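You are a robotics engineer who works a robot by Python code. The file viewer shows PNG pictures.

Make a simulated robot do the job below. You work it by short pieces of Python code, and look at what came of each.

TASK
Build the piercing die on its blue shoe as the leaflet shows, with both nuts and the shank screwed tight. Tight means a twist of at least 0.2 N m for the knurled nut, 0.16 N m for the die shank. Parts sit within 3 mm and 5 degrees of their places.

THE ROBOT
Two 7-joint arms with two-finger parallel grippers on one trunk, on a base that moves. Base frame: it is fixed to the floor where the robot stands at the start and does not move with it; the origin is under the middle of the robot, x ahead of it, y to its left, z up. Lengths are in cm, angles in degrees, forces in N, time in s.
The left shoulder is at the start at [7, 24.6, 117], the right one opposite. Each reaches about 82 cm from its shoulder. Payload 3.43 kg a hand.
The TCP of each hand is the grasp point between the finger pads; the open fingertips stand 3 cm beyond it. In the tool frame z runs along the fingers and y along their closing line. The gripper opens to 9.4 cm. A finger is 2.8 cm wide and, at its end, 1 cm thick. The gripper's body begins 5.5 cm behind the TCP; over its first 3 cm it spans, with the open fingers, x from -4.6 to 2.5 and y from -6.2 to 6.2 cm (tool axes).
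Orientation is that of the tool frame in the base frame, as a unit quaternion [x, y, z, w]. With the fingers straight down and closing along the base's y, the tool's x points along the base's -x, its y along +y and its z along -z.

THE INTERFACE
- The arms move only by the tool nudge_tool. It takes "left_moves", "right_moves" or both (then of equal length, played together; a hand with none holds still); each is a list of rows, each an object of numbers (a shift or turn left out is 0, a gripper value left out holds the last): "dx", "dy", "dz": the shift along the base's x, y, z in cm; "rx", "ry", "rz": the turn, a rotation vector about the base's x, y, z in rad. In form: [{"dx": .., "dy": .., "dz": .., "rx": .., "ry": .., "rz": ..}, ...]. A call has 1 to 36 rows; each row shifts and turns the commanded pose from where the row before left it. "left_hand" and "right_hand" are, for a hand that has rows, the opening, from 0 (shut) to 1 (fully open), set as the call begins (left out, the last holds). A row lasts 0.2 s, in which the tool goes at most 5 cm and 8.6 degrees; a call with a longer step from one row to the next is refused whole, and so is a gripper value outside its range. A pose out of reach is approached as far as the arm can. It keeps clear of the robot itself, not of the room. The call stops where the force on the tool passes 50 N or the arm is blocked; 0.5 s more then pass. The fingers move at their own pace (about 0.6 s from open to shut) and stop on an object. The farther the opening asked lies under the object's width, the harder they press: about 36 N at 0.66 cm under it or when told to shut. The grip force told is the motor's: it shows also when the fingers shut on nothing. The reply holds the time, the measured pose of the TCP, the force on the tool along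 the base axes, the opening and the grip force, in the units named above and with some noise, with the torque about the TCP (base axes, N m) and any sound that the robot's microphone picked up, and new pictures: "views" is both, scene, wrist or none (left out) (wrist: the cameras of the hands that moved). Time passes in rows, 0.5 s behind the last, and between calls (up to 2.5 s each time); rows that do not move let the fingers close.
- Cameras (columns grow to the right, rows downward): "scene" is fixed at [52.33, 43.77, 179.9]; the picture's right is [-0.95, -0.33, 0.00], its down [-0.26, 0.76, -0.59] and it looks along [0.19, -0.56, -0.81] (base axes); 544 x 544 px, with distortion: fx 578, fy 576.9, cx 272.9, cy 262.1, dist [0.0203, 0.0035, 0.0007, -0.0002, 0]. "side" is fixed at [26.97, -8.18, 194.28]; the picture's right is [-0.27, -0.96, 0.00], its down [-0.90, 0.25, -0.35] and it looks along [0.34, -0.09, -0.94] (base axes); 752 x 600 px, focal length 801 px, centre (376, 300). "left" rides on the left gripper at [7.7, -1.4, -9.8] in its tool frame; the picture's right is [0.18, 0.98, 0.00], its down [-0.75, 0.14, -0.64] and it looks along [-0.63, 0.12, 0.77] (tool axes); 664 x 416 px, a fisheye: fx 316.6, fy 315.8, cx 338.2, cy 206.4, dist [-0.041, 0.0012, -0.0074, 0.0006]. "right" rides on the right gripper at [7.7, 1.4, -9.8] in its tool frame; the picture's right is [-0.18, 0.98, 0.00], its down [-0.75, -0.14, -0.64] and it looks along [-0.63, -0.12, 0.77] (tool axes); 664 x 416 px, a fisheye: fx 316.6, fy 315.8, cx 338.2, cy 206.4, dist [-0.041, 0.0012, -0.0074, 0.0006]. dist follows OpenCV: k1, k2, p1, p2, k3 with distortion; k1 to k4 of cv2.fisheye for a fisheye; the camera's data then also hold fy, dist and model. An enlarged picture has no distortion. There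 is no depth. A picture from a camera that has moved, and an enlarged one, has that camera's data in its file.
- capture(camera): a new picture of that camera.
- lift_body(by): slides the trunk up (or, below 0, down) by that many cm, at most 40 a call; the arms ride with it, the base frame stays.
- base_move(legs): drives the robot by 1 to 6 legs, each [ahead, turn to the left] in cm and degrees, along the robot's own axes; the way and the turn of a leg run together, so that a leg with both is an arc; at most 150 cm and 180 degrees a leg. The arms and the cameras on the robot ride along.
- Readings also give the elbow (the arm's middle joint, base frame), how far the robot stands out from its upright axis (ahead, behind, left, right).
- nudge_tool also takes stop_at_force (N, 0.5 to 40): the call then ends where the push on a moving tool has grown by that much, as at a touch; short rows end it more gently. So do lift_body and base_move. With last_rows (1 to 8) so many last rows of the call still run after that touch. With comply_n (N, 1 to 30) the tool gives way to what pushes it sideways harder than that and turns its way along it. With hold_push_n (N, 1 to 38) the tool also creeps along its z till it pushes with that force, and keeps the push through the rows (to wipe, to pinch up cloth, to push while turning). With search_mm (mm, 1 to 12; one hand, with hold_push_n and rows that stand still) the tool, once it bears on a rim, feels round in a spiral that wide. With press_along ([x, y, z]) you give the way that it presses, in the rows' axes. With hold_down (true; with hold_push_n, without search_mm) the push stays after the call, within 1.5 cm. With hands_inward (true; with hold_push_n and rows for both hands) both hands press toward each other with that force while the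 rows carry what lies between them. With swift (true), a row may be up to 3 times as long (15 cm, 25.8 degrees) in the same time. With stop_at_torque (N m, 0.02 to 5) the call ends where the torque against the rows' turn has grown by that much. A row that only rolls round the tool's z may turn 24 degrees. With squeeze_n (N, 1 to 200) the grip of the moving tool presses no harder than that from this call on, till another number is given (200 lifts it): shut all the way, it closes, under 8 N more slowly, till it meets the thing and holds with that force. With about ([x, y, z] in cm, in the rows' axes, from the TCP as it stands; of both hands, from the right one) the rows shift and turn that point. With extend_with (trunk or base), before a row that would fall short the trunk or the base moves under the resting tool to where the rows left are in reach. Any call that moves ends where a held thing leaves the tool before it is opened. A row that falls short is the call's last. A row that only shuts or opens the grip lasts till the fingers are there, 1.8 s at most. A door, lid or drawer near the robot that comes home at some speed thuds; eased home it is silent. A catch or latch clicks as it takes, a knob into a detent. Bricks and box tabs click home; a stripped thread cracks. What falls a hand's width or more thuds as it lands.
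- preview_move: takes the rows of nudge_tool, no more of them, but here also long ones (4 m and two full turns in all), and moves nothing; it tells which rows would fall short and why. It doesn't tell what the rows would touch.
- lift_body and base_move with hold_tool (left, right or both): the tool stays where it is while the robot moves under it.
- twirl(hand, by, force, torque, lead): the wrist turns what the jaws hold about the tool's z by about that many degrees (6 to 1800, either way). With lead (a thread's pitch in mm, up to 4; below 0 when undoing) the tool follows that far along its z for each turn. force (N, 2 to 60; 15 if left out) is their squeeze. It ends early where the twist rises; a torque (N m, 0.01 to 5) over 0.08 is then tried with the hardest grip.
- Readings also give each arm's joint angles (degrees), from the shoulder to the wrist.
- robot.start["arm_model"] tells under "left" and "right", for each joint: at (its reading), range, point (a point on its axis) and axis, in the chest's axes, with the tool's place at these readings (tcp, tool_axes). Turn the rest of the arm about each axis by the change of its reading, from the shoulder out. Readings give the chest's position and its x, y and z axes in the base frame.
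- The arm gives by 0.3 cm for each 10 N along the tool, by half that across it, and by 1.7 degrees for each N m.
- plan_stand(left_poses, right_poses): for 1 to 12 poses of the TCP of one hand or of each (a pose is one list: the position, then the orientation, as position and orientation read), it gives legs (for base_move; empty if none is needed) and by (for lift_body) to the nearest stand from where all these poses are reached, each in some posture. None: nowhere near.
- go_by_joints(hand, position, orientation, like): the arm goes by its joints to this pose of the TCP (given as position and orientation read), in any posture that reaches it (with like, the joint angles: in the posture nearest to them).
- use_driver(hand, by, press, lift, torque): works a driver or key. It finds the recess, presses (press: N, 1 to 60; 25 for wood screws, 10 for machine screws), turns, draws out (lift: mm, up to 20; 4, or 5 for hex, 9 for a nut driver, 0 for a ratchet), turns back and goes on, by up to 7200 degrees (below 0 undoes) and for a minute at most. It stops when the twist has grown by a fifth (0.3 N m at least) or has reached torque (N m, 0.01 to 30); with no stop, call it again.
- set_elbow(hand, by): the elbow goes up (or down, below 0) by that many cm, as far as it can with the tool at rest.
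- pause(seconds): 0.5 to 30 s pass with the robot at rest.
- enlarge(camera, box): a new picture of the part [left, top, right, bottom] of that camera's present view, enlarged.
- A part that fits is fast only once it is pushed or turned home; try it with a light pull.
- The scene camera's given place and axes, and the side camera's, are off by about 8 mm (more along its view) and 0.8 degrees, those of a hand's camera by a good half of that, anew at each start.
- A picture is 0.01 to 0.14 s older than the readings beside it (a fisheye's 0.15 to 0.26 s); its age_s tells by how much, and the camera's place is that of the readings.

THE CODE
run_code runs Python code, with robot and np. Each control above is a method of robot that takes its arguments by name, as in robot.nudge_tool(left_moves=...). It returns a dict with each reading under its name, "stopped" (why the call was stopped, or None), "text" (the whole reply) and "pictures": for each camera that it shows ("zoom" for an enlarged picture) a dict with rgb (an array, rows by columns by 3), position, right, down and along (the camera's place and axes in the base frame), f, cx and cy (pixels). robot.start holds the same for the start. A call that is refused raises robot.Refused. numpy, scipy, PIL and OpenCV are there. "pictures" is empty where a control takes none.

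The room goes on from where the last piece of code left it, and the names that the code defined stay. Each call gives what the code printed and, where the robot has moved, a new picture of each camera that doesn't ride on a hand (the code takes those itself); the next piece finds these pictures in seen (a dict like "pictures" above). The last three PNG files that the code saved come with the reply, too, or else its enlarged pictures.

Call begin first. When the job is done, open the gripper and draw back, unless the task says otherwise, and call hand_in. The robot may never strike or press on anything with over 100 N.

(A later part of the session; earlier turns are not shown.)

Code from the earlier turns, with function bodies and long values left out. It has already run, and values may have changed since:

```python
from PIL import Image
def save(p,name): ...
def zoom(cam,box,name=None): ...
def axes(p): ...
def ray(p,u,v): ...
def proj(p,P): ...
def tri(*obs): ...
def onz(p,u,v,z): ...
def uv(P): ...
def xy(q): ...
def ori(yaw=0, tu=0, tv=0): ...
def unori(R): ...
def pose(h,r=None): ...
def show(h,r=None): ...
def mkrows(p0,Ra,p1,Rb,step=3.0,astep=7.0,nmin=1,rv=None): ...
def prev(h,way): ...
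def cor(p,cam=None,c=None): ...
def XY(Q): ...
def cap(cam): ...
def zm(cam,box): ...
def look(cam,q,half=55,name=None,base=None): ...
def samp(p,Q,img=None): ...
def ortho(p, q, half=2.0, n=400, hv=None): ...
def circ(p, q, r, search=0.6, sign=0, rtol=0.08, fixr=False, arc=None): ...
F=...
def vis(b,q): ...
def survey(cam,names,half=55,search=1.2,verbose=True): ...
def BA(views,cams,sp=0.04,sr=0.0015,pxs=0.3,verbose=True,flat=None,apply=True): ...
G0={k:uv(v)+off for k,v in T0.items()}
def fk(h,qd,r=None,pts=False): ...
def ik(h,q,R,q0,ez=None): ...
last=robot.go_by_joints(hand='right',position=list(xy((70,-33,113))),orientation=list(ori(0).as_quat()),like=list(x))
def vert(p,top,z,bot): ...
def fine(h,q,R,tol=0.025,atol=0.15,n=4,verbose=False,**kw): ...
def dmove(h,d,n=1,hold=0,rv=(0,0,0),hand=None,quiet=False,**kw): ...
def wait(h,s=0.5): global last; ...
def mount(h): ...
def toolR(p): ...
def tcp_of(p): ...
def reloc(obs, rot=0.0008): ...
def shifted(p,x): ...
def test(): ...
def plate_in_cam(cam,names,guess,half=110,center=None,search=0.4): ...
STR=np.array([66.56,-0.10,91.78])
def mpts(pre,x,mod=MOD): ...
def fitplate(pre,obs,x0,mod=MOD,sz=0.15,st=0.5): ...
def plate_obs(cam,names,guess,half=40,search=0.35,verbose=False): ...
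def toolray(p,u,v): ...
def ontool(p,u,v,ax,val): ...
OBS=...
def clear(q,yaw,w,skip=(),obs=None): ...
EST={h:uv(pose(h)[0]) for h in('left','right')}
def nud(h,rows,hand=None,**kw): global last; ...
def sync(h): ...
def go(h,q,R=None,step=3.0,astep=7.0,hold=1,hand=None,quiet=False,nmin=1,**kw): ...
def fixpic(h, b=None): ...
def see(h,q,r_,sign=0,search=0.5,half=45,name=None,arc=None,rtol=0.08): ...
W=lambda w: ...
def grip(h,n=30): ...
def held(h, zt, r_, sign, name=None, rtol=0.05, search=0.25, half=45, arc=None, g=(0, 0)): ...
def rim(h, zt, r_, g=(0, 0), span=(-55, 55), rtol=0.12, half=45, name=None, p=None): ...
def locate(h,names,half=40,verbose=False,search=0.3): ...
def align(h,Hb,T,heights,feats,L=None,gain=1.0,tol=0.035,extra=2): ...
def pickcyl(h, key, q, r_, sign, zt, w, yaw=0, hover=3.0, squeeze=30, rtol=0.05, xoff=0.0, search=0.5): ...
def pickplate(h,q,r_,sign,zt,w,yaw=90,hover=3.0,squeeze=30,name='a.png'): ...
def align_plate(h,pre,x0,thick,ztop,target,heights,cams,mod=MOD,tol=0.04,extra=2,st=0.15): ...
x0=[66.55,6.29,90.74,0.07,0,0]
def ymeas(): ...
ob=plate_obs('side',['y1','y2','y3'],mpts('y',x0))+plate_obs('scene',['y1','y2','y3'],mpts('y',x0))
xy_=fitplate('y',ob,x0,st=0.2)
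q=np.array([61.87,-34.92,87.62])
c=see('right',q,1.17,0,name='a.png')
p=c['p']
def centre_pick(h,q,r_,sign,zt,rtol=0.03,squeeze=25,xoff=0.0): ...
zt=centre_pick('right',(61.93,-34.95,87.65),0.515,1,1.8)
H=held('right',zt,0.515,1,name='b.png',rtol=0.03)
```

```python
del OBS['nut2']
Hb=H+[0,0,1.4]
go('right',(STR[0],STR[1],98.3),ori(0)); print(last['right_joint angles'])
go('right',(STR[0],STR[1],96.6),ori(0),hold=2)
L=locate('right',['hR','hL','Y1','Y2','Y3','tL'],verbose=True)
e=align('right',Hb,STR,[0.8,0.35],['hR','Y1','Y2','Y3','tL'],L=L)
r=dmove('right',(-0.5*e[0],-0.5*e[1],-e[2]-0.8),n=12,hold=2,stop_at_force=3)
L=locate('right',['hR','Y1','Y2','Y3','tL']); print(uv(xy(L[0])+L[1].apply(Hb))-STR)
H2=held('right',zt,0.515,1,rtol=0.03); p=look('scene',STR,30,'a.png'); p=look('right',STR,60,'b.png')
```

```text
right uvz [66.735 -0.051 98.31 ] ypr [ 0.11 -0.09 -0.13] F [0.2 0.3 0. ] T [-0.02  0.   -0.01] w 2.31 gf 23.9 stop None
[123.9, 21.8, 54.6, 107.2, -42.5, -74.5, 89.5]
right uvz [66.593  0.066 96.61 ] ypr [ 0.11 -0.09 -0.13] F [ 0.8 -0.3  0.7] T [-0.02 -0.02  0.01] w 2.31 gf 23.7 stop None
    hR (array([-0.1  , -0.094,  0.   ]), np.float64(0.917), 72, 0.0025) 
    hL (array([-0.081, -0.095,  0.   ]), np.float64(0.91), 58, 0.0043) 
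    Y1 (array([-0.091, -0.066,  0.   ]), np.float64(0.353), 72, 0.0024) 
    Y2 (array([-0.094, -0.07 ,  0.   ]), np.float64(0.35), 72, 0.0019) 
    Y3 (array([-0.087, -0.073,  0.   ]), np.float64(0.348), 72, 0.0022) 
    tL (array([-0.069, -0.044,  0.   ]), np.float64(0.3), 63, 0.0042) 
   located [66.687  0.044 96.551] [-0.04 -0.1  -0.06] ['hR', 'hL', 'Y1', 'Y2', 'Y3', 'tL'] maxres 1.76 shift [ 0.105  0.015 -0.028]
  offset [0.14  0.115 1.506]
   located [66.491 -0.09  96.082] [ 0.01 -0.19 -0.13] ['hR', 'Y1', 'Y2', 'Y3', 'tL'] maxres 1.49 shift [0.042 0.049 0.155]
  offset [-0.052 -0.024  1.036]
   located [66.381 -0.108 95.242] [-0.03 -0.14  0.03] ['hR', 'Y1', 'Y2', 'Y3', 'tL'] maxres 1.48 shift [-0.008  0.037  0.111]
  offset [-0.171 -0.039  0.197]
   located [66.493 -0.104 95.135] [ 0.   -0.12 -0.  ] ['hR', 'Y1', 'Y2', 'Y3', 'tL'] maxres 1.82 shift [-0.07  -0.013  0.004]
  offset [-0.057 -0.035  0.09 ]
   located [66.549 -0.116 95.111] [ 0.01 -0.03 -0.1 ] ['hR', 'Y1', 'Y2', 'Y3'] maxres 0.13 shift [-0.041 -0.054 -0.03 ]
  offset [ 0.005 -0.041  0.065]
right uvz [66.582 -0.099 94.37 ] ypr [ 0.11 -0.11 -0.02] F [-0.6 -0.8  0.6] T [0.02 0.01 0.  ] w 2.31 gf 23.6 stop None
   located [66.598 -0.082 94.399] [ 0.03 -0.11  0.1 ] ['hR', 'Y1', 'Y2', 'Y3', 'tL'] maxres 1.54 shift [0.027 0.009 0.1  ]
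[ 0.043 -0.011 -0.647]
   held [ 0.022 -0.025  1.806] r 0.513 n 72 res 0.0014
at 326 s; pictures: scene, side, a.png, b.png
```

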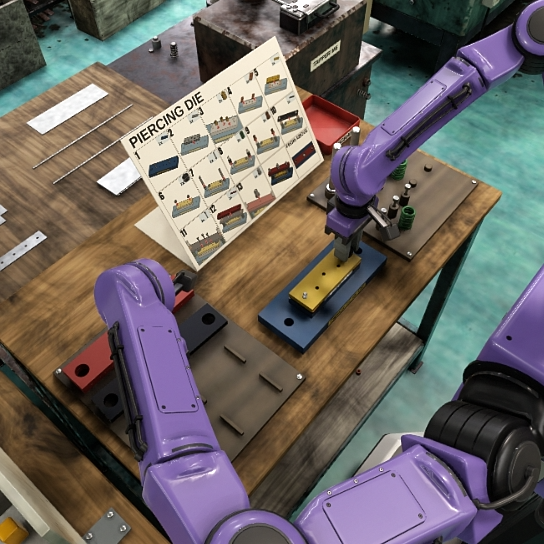

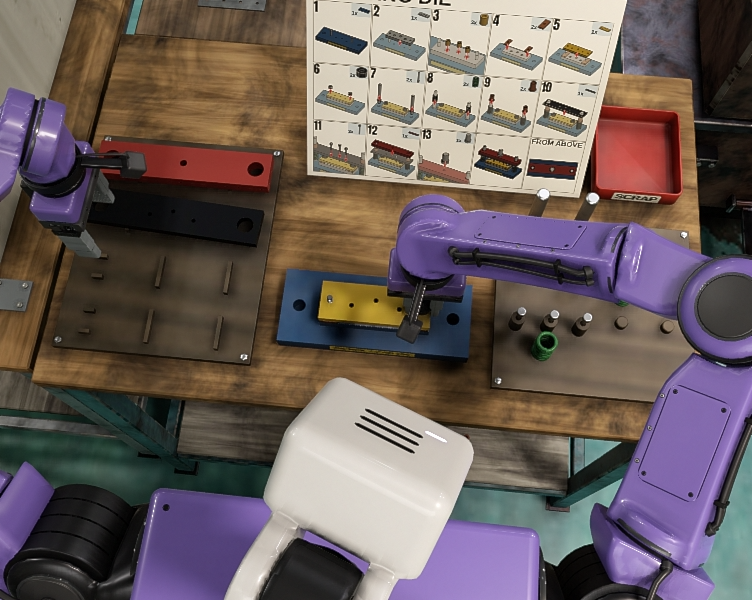

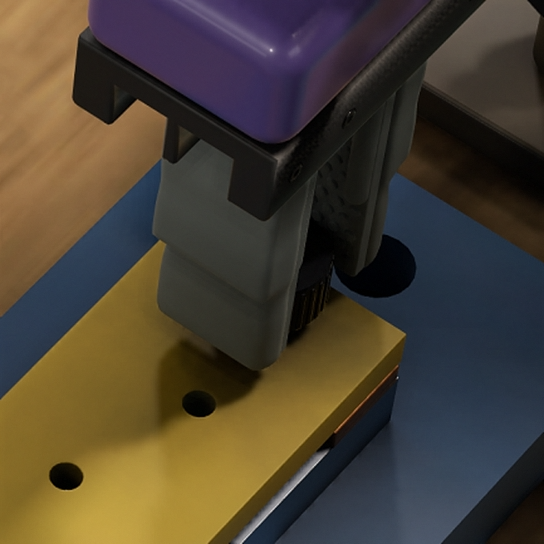

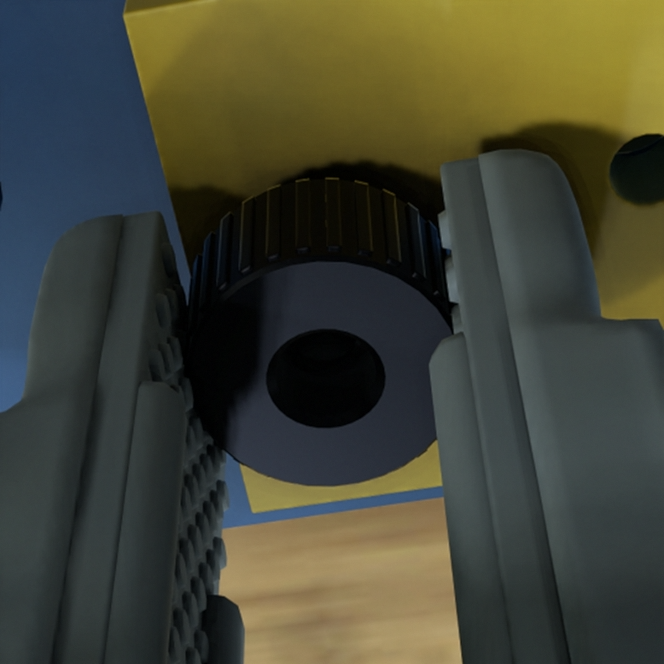

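```python
r=dmove('right',(-0.02,0,-0.45),n=10,hold=2,stop_at_force=3)
wait('right')
L=locate('right',['hR','Y1','Y2','Y3','tL']); H2=held('right',zt,0.515,1,rtol=0.03); print(uv(xy(L[0])+L[1].apply(Hb))-STR)
p=look('right',STR,60,'b.png')
```

```text
>> stopped in row 4 (right hand): the force on the tool changed by as much as was asked; the commanded pose now lies on the row's line, as far along as the tool got
right uvz [66.573 -0.103 94.37 ] ypr [ 0.11 -0.09 -0.13] F [-0.9 -0.5  0.6] T [0.03 0.03 0.03] w 2.31 gf 23.2 stop stopped in row 4 (right hand): the force on the tool changed by as much as was asked; the commanded pose now lies on the row's line, as far along as the tool got
right uvz [66.573 -0.103 94.37 ] ypr [ 0.11 -0.11 -0.02] F [-0.7 -0.7  1. ] T [0.01 0.   0.01] w 2.31 gf 23.2 stop None
   located [66.597 -0.081 94.398] [ 0.02 -0.11  0.06] ['hR', 'Y1', 'Y2', 'Y3', 'tL'] maxres 1.6 shift [0.045 0.025 0.08 ]
   held [ 0.021 -0.024  1.806] r 0.513 n 72 res 0.0012
[ 0.043 -0.011 -0.647]
at 328 s; pictures: scene, side, b.png
```

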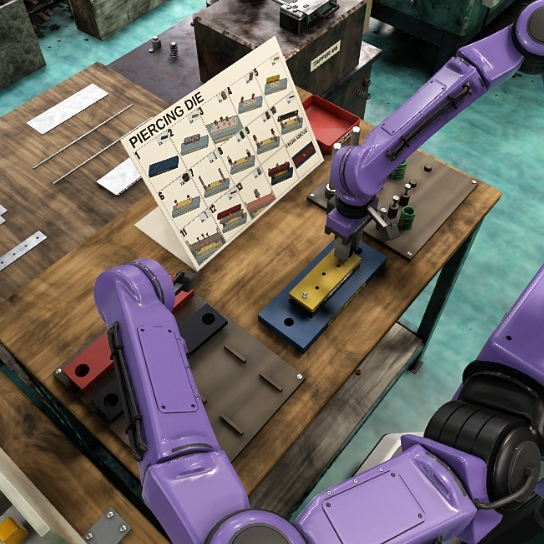

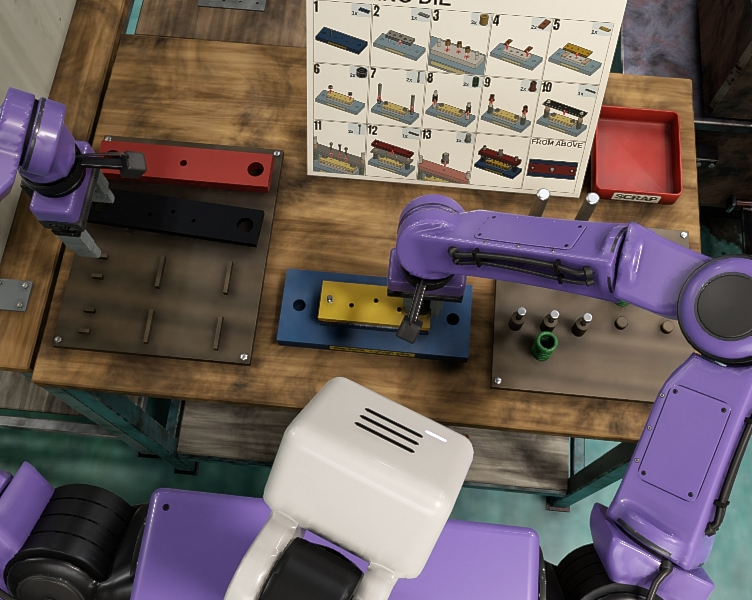

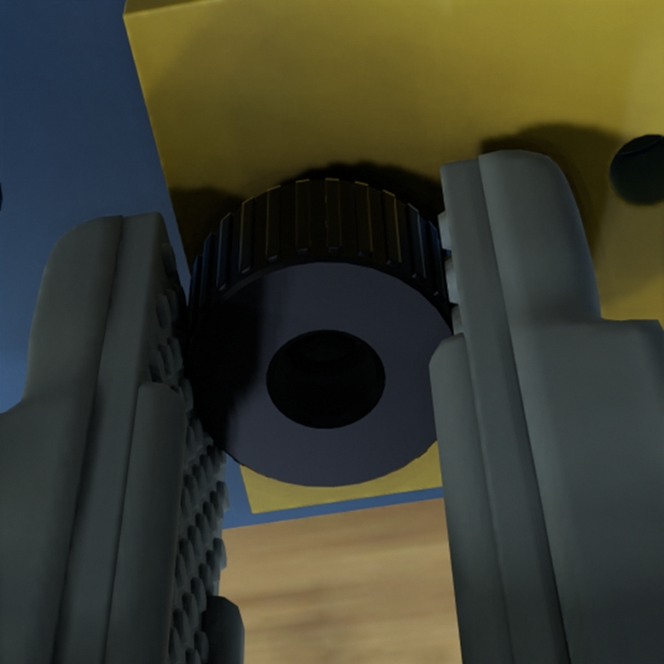

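```python
def extra(r):
    std=('time:','left_','right_','trunk','robot x','stands','chest')
    for ln in r['text'].split('\n'):
        if not ln.startswith(std) and ln.strip(): print('  >>',ln)
last=robot.twirl(hand='right',by=360,force=15,torque=0.3,lead=1.25); extra(last); show('right'); sync('right'); print(last['right_joint angles'])
print([k for k in last if 'left' not in k and 'right_' not in k])
p=look('right',STR,60,'b.png'); p=look('scene',STR,30,'a.png')
```

```text
>> fingers rolled: 360.0
  >> strokes: 4
right uvz [66.506 -0.043 94.3  ] ypr [ 0.35 -0.88 -0.28] F [0.6 0.4 0.4] T [-0.06  0.01 -0.02] w 3.72 gf 0.0 stop None
[130.7, 9.6, 40.3, 106.8, -36.4, -56.6, 77.7]
['stopped', 'text', 'time', 'robot x, y, heading', 'stands out', 'chest position', 'chest axes', 'fingers rolled', 'strokes', 'pictures']
at 355 s; pictures: scene, side, b.png, a.png
```

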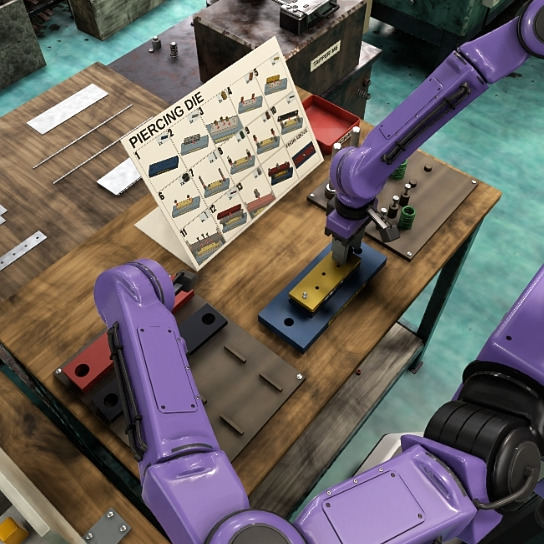

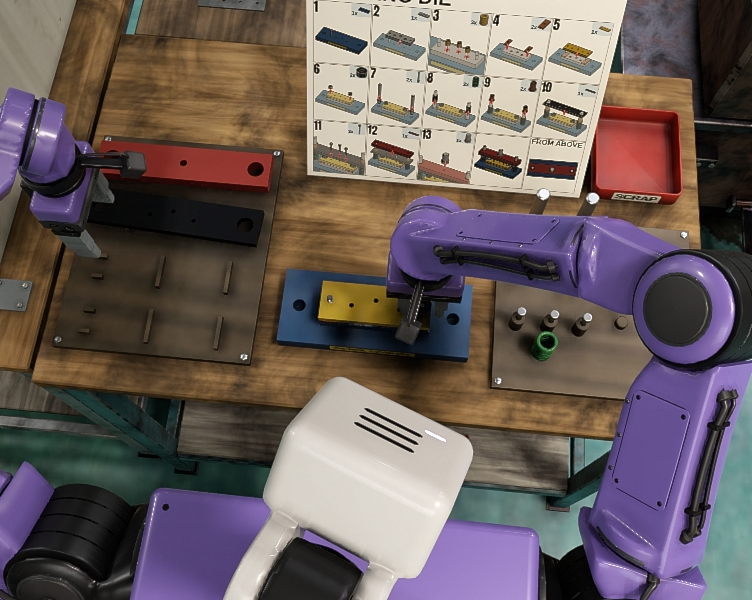

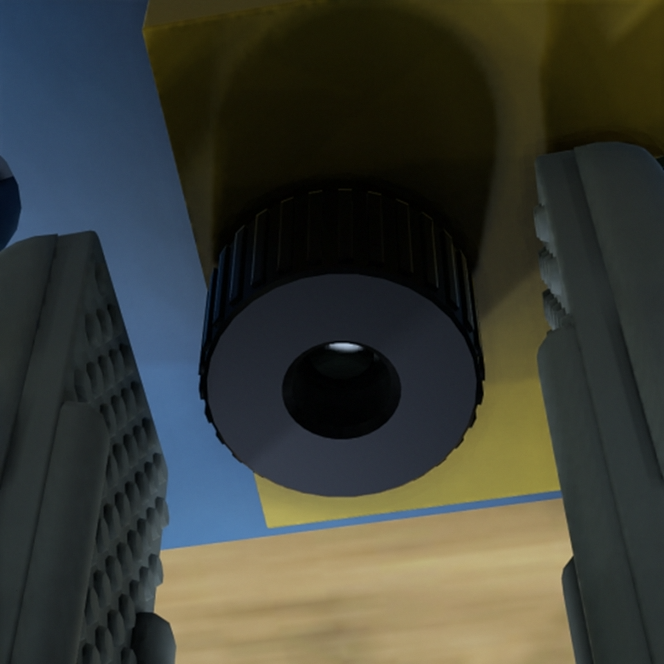

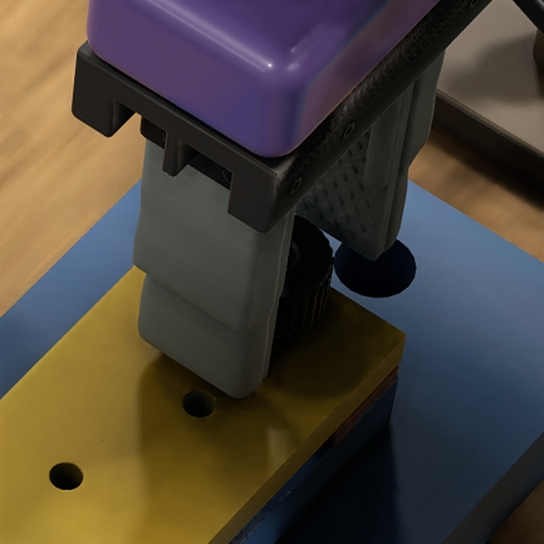

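```python
def nutz(ST,feats=('hR','hL','Y1','Y2','Y3')):
    L=locate('right',feats); p=shifted(look('right',ST,45),L[2]); q=np.array([ST[0],ST[1],92.3])
    c=circ(p,q,0.515,0.4,1,rtol=0.03); o,d=ray(p,*c['px']); o=uv(o); d=uv(d)
    s=((ST[:2]-o[:2])@d[:2])/(d[:2]@d[:2]); print('nut top',o+s*d,'gap',round((o+s*d)[2]-1.4-90.74,3),c['r'],c['n']); return L,(o+s*d)[2]
L,z=nutz(STR)
go('right',EST['right']+(np.r_[STR[:2],z+1.8]-L[0]),ori(0),hold=1)
last=robot.twirl(hand='right',by=1440,force=15,torque=0.3,lead=1.25); extra(last); show('right'); sync('right'); print(last['right_joint angles'])
L,z=nutz(STR)
p=look('right',STR,60,'b.png'); p=look('scene',STR,30,'a.png')
```

```text
located [66.545 -0.086 94.237] [ 0.37 -0.77 -0.28] ['hR', 'Y2', 'Y3'] maxres 0.38 shift [ 0.016 -0.091 -0.057]
nut top [66.555 -0.134 92.531] gap 0.391 0.5088080091666449 30
right uvz [66.528 -0.099 94.35 ] ypr [-0.  0.  0.] F [-0.2 -0.2 -0.8] T [0.   0.   0.01] w 3.72 gf 0.0 stop None
  >> fingers rolled: 800.0
  >> strokes: 6
right uvz [66.61  -0.088 94.05 ] ypr [102.28  -0.52  -0.24] F [-0.1  0.1 -1. ] T [ 0.01 -0.03  0.  ] w 3.68 gf 0.0 stop None
[99.9, 29.3, 72.7, 106.9, -58.6, -90.9, 0.1]
   located [66.568 -0.174 94.013] [102.29  -0.6   -0.26] ['hR', 'Y1', 'Y2'] maxres 0.23 shift [ 0.001 -0.037 -0.002]
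nut top [66.663 -0.095 92.017] gap -0.123 0.5154155674281352 50
at 417 s; pictures: scene, side, b.png, a.png
```

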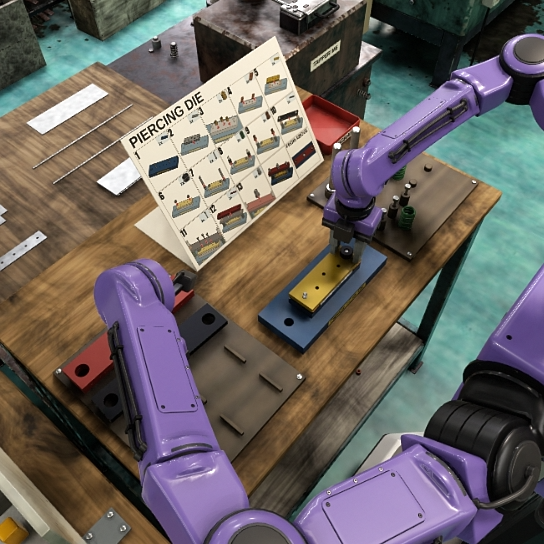

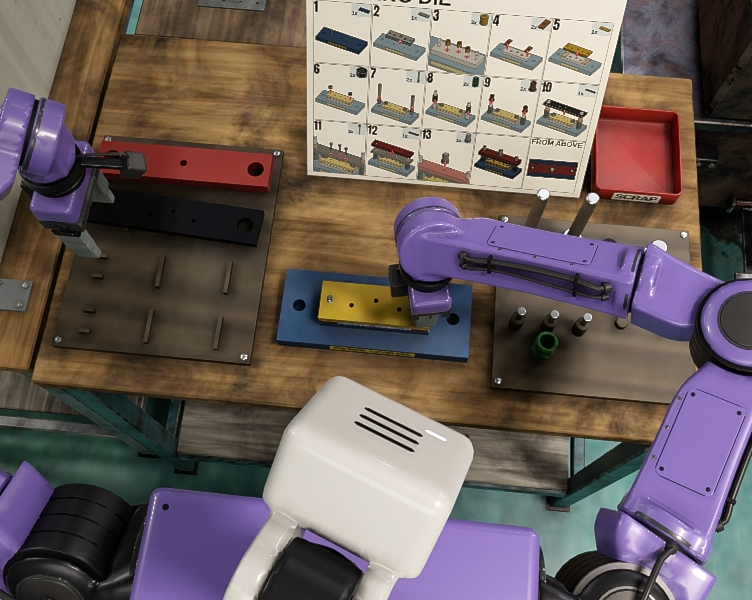

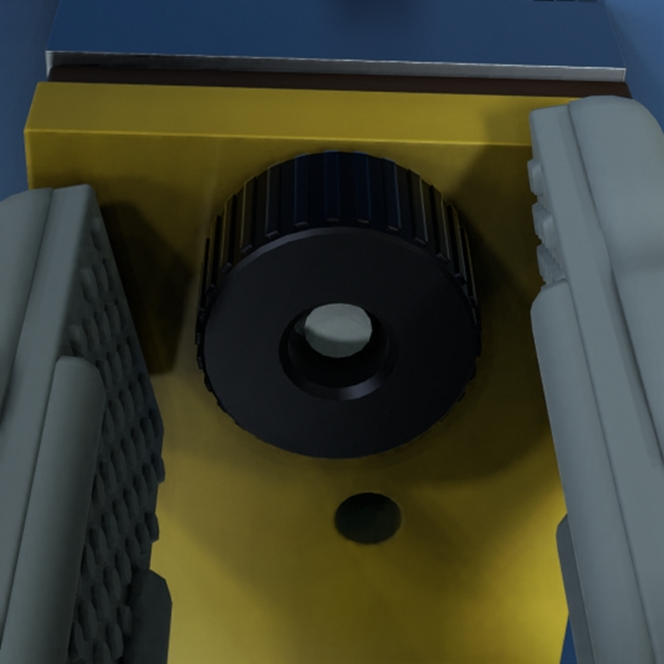

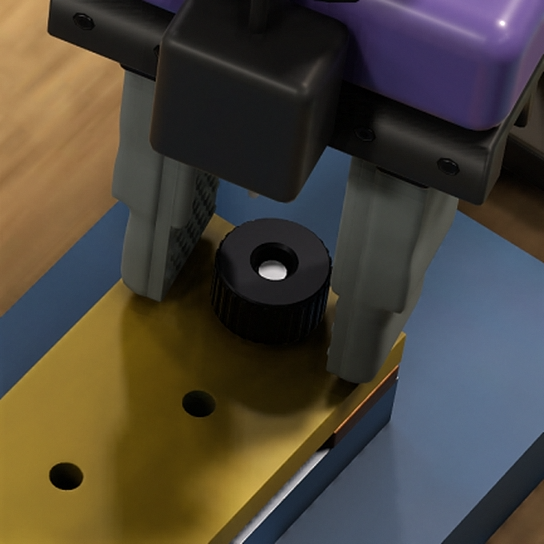

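```python
print(last['text'])
```

```text
time: 417.3
left_position: [80.47, 14.76, 104.05]
left_orientation: [-0.564, 0.826, -0.001, 0.001]
left_contact_force: [-0.3, 0.4, -0.2]
left_mean force: [0.14, -0.1, -0.07]
left_wrist_torque: [0.01, 0.01, 0.02]
left_width: 6.78
left_finger_force: 0.0
left_joint angles: [142.9, 67.4, 37.3, 105.6, 75.8, 100.2, -92.3]
left_elbow: [56.85, 38.81, 125.93]
right_position: [62.07, -24.17, 94.05]
right_orientation: [-0.65, 0.76, -0.004, -0.003]
right_contact_force: [-0.1, 0.1, -1.0]
right_mean force: [-0.34, -0.11, -0.77]
right_wrist_torque: [0.0, -0.03, 0.0]
right_width: 3.68
right_finger_force: 0.0
right_joint angles: [99.9, 29.3, 72.7, 106.9, -58.6, -90.9, 0.1]
right_elbow: [40.59, -48.36, 121.55]
trunk travel left (down, up): [-75.3, 8.7]
robot x, y, heading: [22.95, -2.38, -21.6]
stands out: [52.2, 27.2, 58.2, 43.1]
chest position: [22.87, -2.44, 117.26]
chest axes: [[0.93, -0.3676, -0.0001], [0.3676, 0.93, -0.0001], [0.0002, 0.0001, 1.0]]
fingers rolled: 800.0
strokes: 6
at 417 s; pictures: none, as the robot has not moved
```

```python
def tz(h,n=3):
    L=[]
    for i in range(n):
        r=nud(h,[{}]); L.append(r[h+'_wrist_torque'][2])
    return float(np.mean(L))
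def tighten(h,goal,stepdeg=1.5,nmax=25):
    t0=tz(h); print('rest',round(t0,3))
    for i in range(nmax):
        dmove(h,(0,0,0),rv=(0,0,-stepdeg),hold=1,quiet=True); t=tz(h,2); print(i,round(unori(pose(h)[1])[0],2),round(t,3),last[h+'_contact_force'],last[h+'_width'])
        if t>=goal: break
    return t
go('right',EST['right']+[0,0.08,-0.05],ori(102.3),hold=1)
grip('right',200)
t=tighten('right',0.3,stepdeg=1.0,nmax=12)
```

```text
right uvz [66.516 -0.039 93.92 ] ypr [102.28  -0.01  -0.26] F [ 0.2  0.2 -0.2] T [ 0.   -0.03  0.02] w 3.68 gf 0.2 stop None
right uvz [66.525 -0.035 93.93 ] ypr [102.28   0.15  -0.21] F [-0.7  0.2 -0.1] T [ 0.04 -0.03 -0.02] w 2.15 gf 36.1 stop None
rest 0.017
0 101.38 0.0 [-0.8, 2.7, -1.0] 2.15
1 100.33 0.03 [0.6, 0.0, 0.2] 2.15
2 99.43 0.025 [-0.6, -0.4, -0.1] 2.15
3 98.38 0.025 [-1.4, 0.5, 0.4] 2.15
4 97.55 0.015 [-0.7, -0.9, 0.5] 2.15
5 96.5 0.01 [-2.0, -0.1, -0.2] 2.15
6 95.51 0.005 [-3.5, -0.4, -1.7] 2.15
7 94.21 0.01 [-1.2, -0.4, -0.2] 2.15
8 93.22 0.01 [-1.0, 0.6, 0.7] 2.15
9 92.24 0.015 [-1.4, 0.5, 0.1] 2.15
10 91.25 0.01 [-1.2, 0.7, -0.1] 2.15
11 90.42 0.01 [-0.8, -0.4, -3.2] 2.15
at 434 s; pictures: scene, side
```

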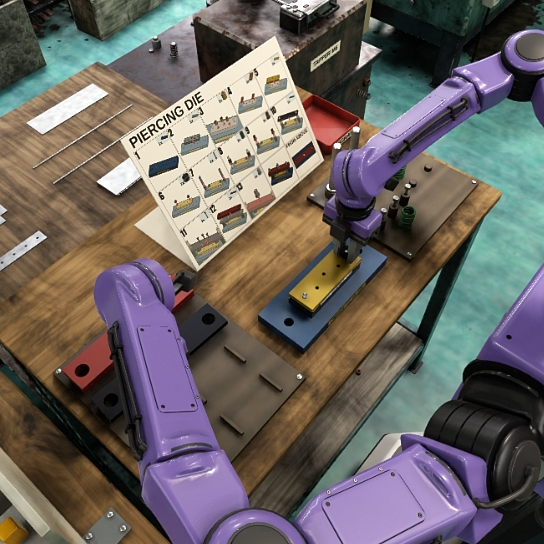

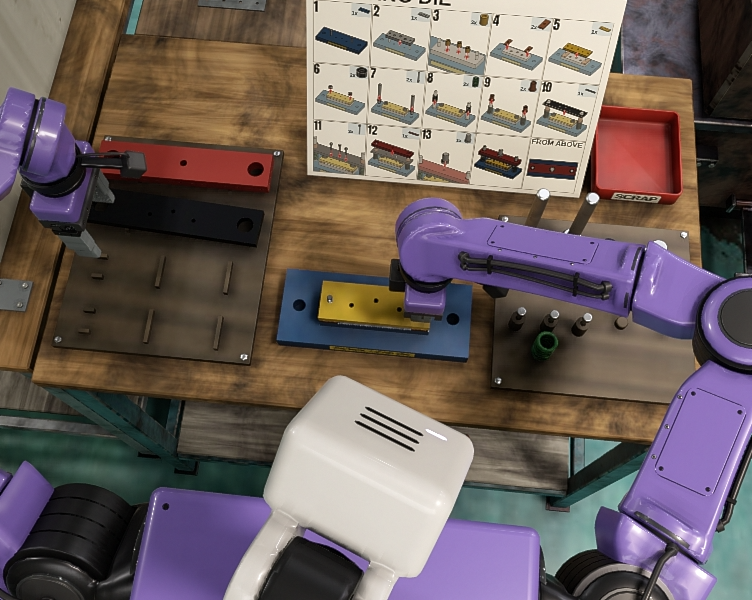

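```python
last=robot.twirl(hand='right',by=600,force=15,torque=0.3,lead=1.25); extra(last); show('right'); sync('right'); print(last['right_joint angles'])
p=look('right',STR,60,'b.png'); p=look('scene',STR,30,'a.png')
```

```text
>> fingers rolled: 285.0
  >> strokes: 5
  >> stopped: the twist at the wrist rose to the torque asked for
right uvz [66.539 -0.126 93.65 ] ypr [-20.38  -0.     0.23] F [-0.5 -0.5  0.4] T [-0.   -0.05  0.  ] w 3.45 gf 0.1 stop the twist at the wrist rose to the torque asked for
[136.4, 0.9, 32.4, 106.7, -22.9, -47.3, 84.8]
at 465 s; pictures: scene, side, b.png, a.png
```

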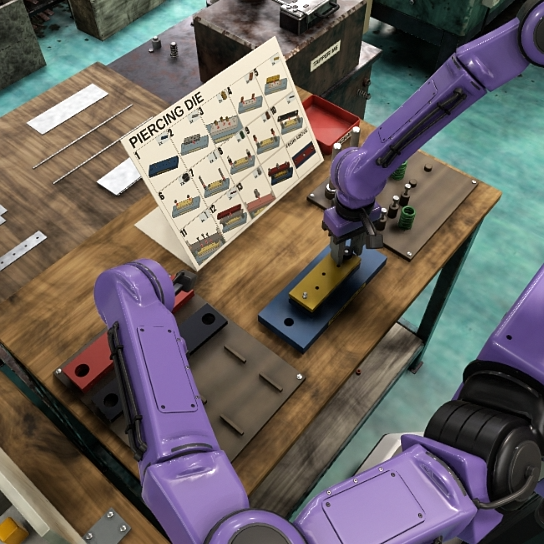

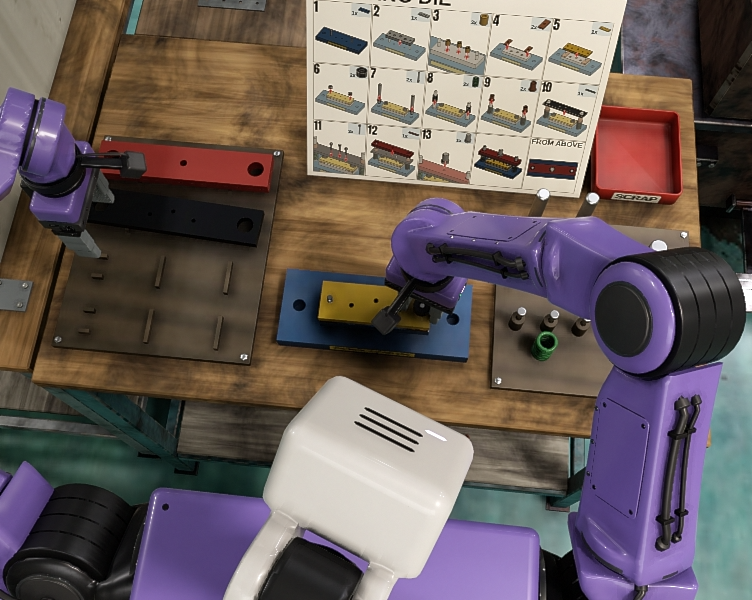

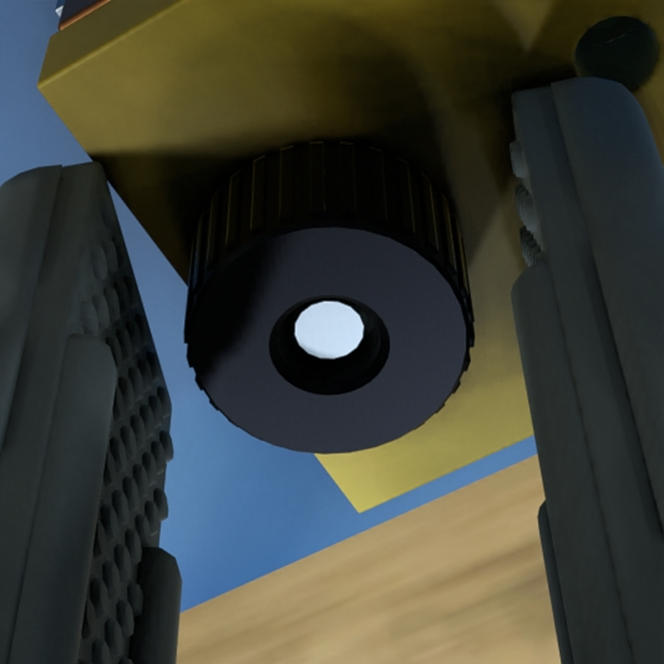

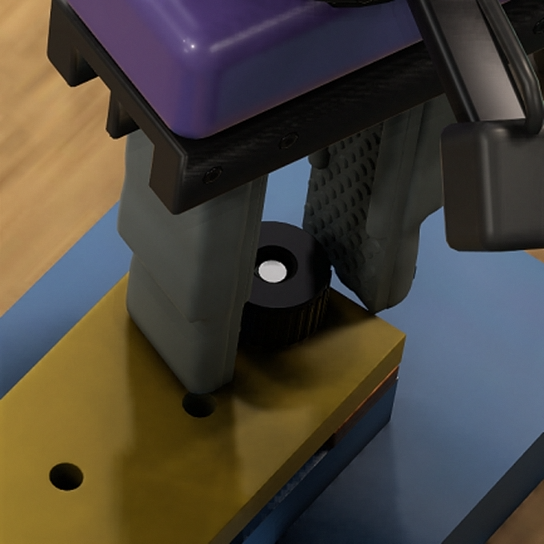

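```python
dmove('right',(0,0,0.35),hold=1)
L=locate('right',['hR','hL','Y1','Y2','Y3']); 
dmove('right',(STR[0]-L[0][0],STR[1]-L[0][1],93.98-L[0][2]),hold=1)
grip('right',200)
t=tighten('right',0.3,stepdeg=1.0,nmax=12)
```

```text
right uvz [66.497 -0.046 93.95 ] ypr [-20.38  -0.     0.23] F [-0.7 -0.3  0. ] T [-0.01  0.03 -0.01] w 3.45 gf 0.1 stop None
   located [66.546 -0.027 93.903] [-20.43   0.16   0.3 ] ['hR', 'hL', 'Y1', 'Y2', 'Y3'] maxres 1.6 shift [ 0.019 -0.004 -0.055]
right uvz [66.629 -0.166 94.15 ] ypr [-20.38  -0.     0.23] F [-0.2 -0.4  0.9] T [-0.02 -0.01 -0.06] w 3.45 gf 0.0 stop None
right uvz [66.564  0.001 94.06 ] ypr [-20.38   0.11   0.23] F [0.3 2.5 0.4] T [ 0.04 -0.04  0.01] w 2.16 gf 36.0 stop None
rest -0.037
0 -20.85 0.19 [2.2, 0.9, 0.4] 2.16
1 -21.98 0.21 [2.6, 1.6, 0.0] 2.16
2 -22.59 0.23 [0.9, 0.1, -0.4] 2.16
3 -23.83 0.23 [-0.4, 0.0, 1.2] 2.16
4 -24.85 0.205 [-0.7, -0.6, 0.1] 2.16
5 -25.83 0.26 [-1.5, -0.7, 0.8] 2.16
6 -27.06 0.205 [-0.8, -0.7, 0.3] 2.16
7 -27.73 0.245 [0.2, -0.2, 0.3] 2.16
8 -28.85 0.21 [1.9, 0.4, 1.4] 2.16
9 -29.62 0.26 [2.2, 2.5, 0.2] 2.16
10 -30.65 0.22 [1.1, 2.7, 0.3] 2.16
11 -31.78 0.25 [2.5, 1.3, 0.3] 2.16
at 482 s; pictures: scene, side, 1106_zoom.png, 1107_zoom.png, 1108_zoom.png
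```

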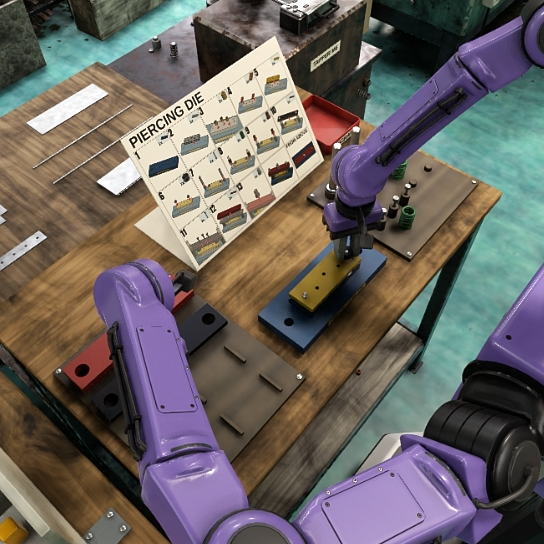

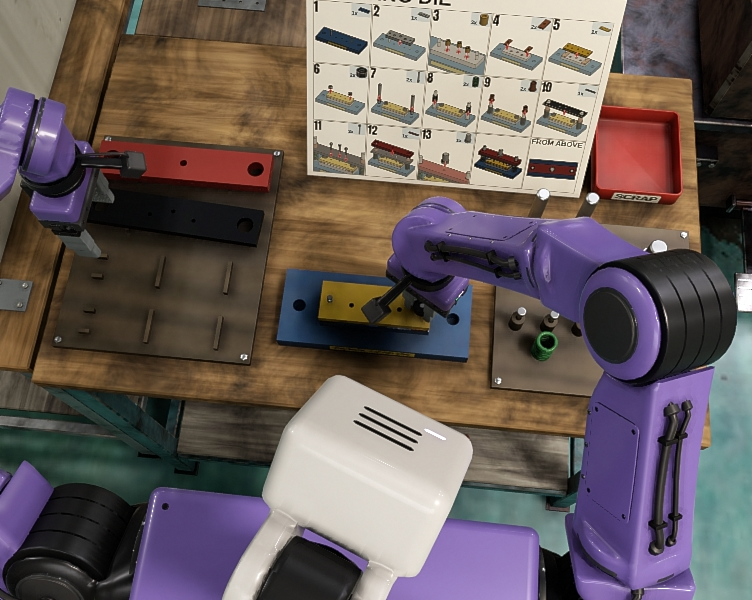

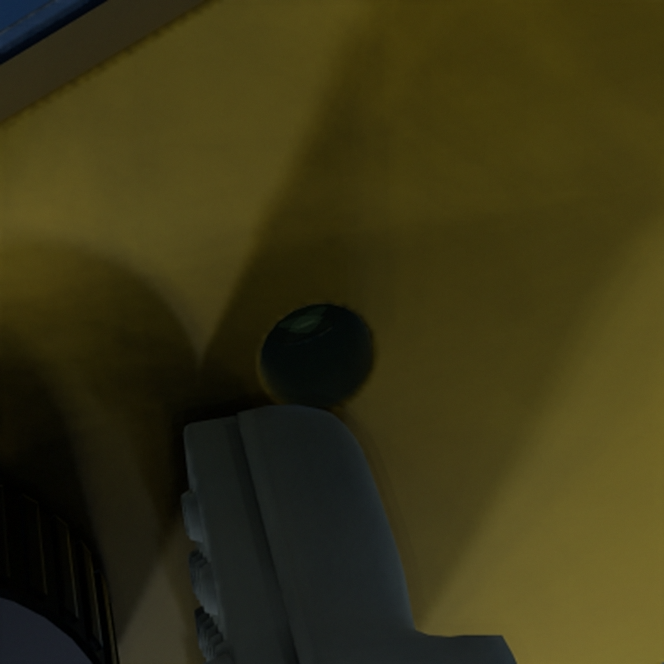

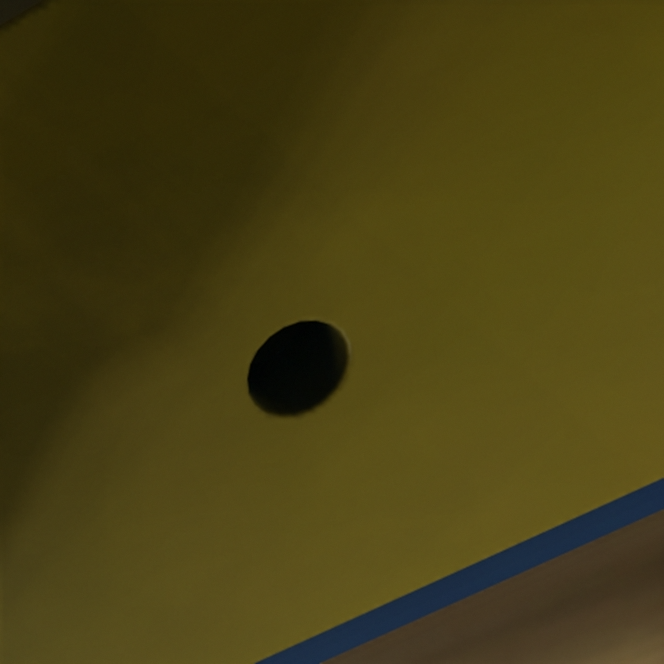

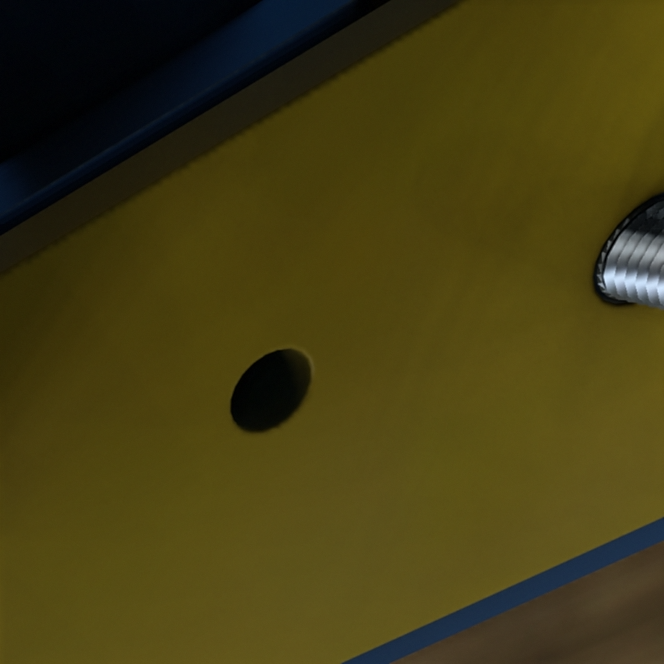

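```python
def knurl(zt,rr=1.21):
    b=cap('right'); t,Rt=tcp_of(b); q=uv(t+Rt.apply([0.5,0,zt])); p=zm('right',[270,120,370,220])
    return p
def gam(a,g=0.5): return (255*(a/255.)**g).astype(np.uint8)
ims=[knurl(1.9)['rgb']]
for k in range(2):
    t=tighten('right',0.32,stepdeg=2.0,nmax=2); ims.append(knurl(1.9)['rgb'])
Image.fromarray(gam(np.concatenate([i[60:330] for i in ims],0))).save('a.png')
```

```text
rest 0.143
0 -33.57 0.26 [3.1, 0.0, 0.7] 2.16
1 -35.67 0.275 [2.4, 0.3, 0.3] 2.16
rest 0.157
0 -37.47 0.275 [2.7, 0.5, 1.8] 2.16
1 -39.73 0.245 [0.4, -1.3, -0.2] 2.16
at 488 s; pictures: scene, side, a.png
```

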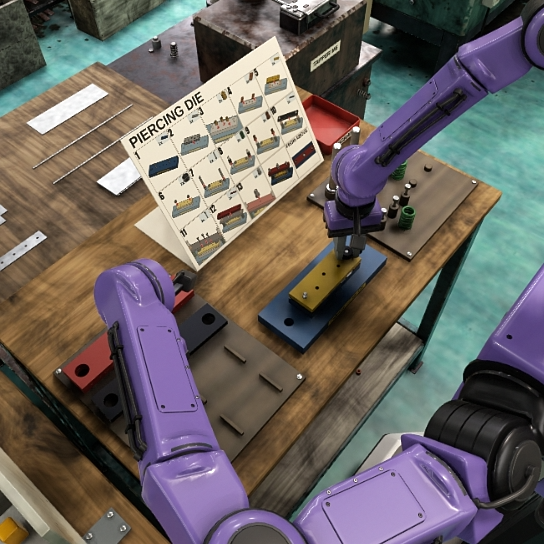

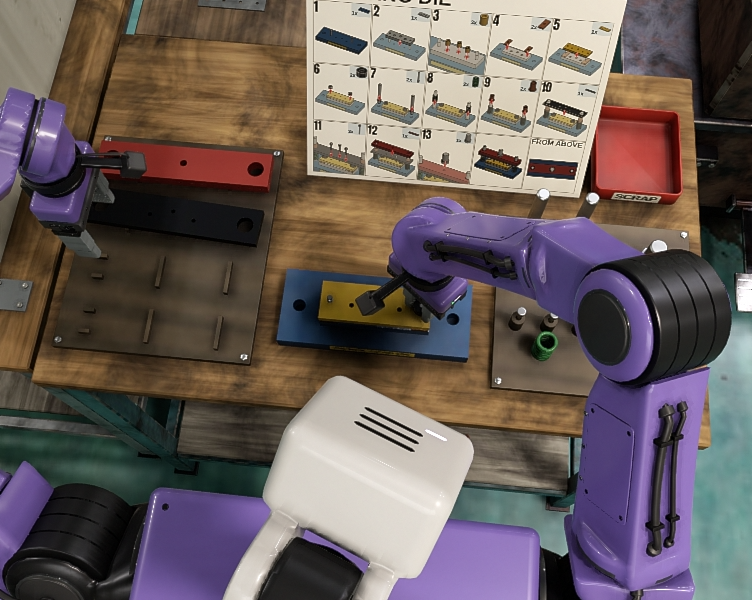

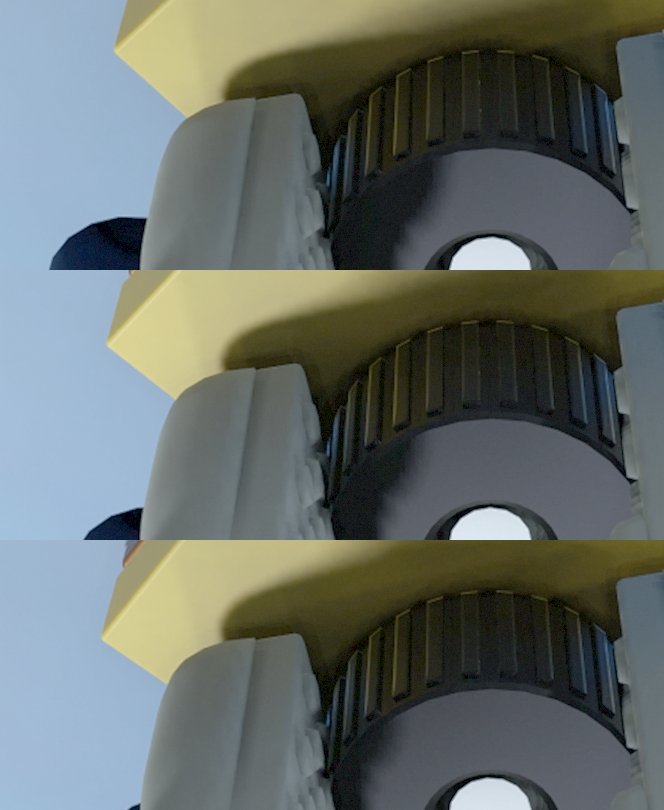

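```python
t=tighten('right',0.32,stepdeg=3.0,nmax=8)
nud('right',[{}]*4,hand=W(3.5)); show('right')
dmove('right',(0,0,5),n=4)
go('right',(68,-1,100),ori(0),hold=2); print(last['right_joint angles'])
p=look('right',STR,70,'a.png')
p=look('side',(66.5,6.3,90),70,'b.png')
```

```text
rest 0.16
0 -42.65 0.355 [-1.0, -0.2, 0.3] 2.16
right uvz [66.548  0.016 94.04 ] ypr [-43.22   0.25   0.07] F [ 0.1  0.6 -0.4] T [ 0.02 -0.02  0.01] w 3.44 gf 0.1 stop None
right uvz [66.526 -0.067 99.1  ] ypr [-43.22   0.25   0.07] F [-0.1 -0.6  0. ] T [0.01 0.01 0.01] w 3.44 gf 0.0 stop None
right uvz [ 68.125  -0.981 100.04 ] ypr [-0.    0.07  0.25] F [-0.7 -0.5 -0.4] T [0.01 0.01 0.02] w 3.44 gf 0.0 stop None
[138.9, 10.2, 38.4, 104.8, -23.4, -61.6, 69.4]
at 494 s; pictures: scene, side, a.png, b.png
```

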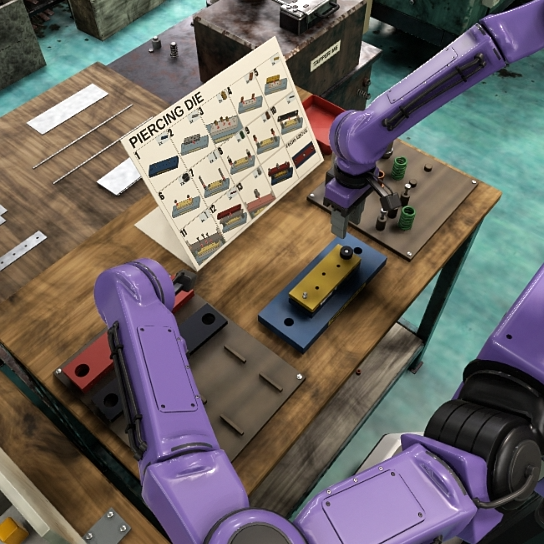

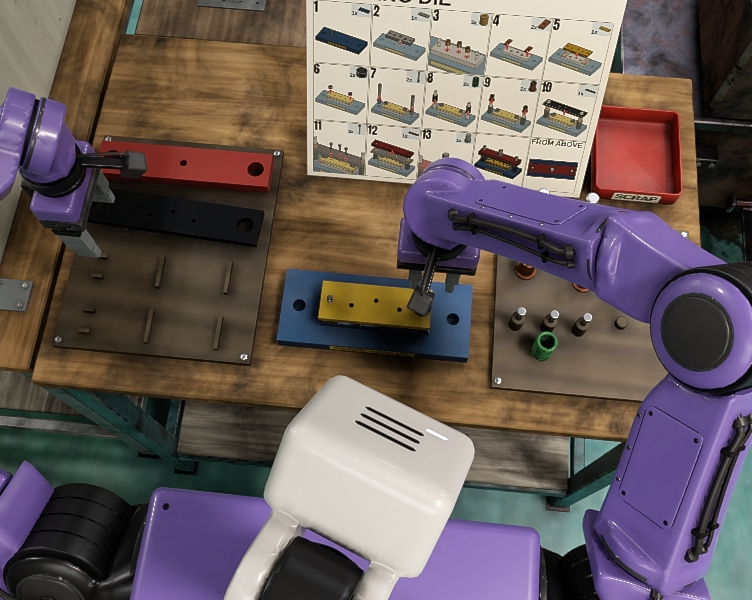

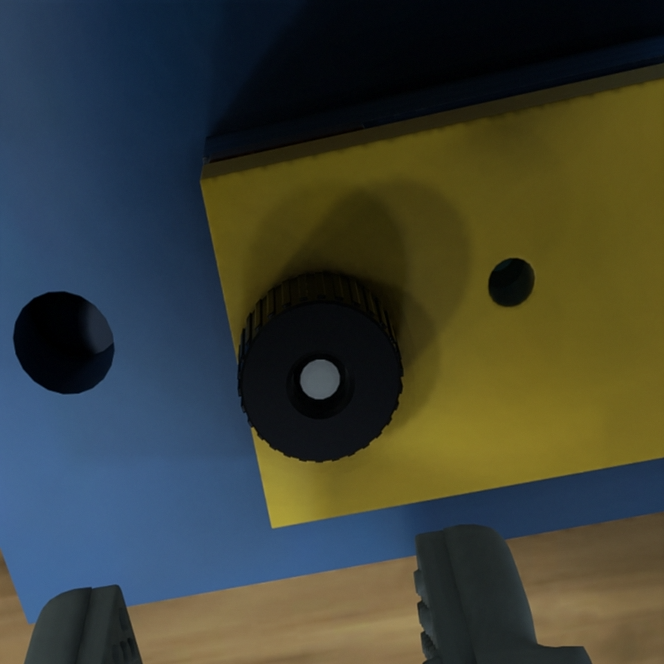

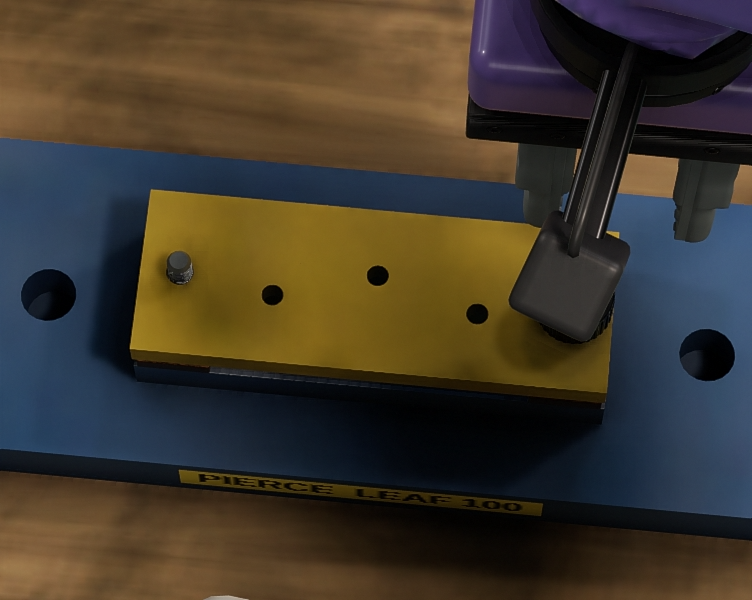

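```python
q=np.array([80.29,-26.89,87.65])
for y in (75,90,105): print(y,clear((80.29,-27.7,89.45),y,3.4,['nut1']))
go('right',(68,-4,107),ori(20),quiet=True)
go('right',(80.29,-28.2,107),ori(90),hand=W(3.4)); print(last['right_joint angles'],uv(last['right_elbow']))
go('right',(80.29,-28.2,96),ori(90),hold=2,stop_at_force=4); print(last['right_joint angles'])
p=look('side',(80,-24,100),70,'a.png'); p=look('scene',(80,-24,100),50,'b.png'); save(cap('right'),'c.png')
```

```text
75 (-0.03, 'pil2')
90 (0.13, 'pil2')
105 (-0.16, 'pil2')
right uvz [ 80.248 -28.199 106.89 ] ypr [90.26 -0.29 -0.22] F [-0.5 -0.6 -0.9] T [-0.02 -0.03  0.  ] w 3.44 gf 0.0 stop None
[125.1, 45.2, 50.0, 76.8, -32.8, -100.2, -38.1] [ 48.16 -37.61 128.45]
right uvz [ 80.13 -28.17  96.04] ypr [90.17 -0.29 -0.22] F [-0.1  0.4 -0.9] T [0.03 0.   0.  ] w 3.44 gf 0.1 stop None
[114.2, 46.5, 49.8, 79.5, -44.2, -85.7, -41.6]
at 504 s; pictures: scene, side, a.png, b.png, c.png
```

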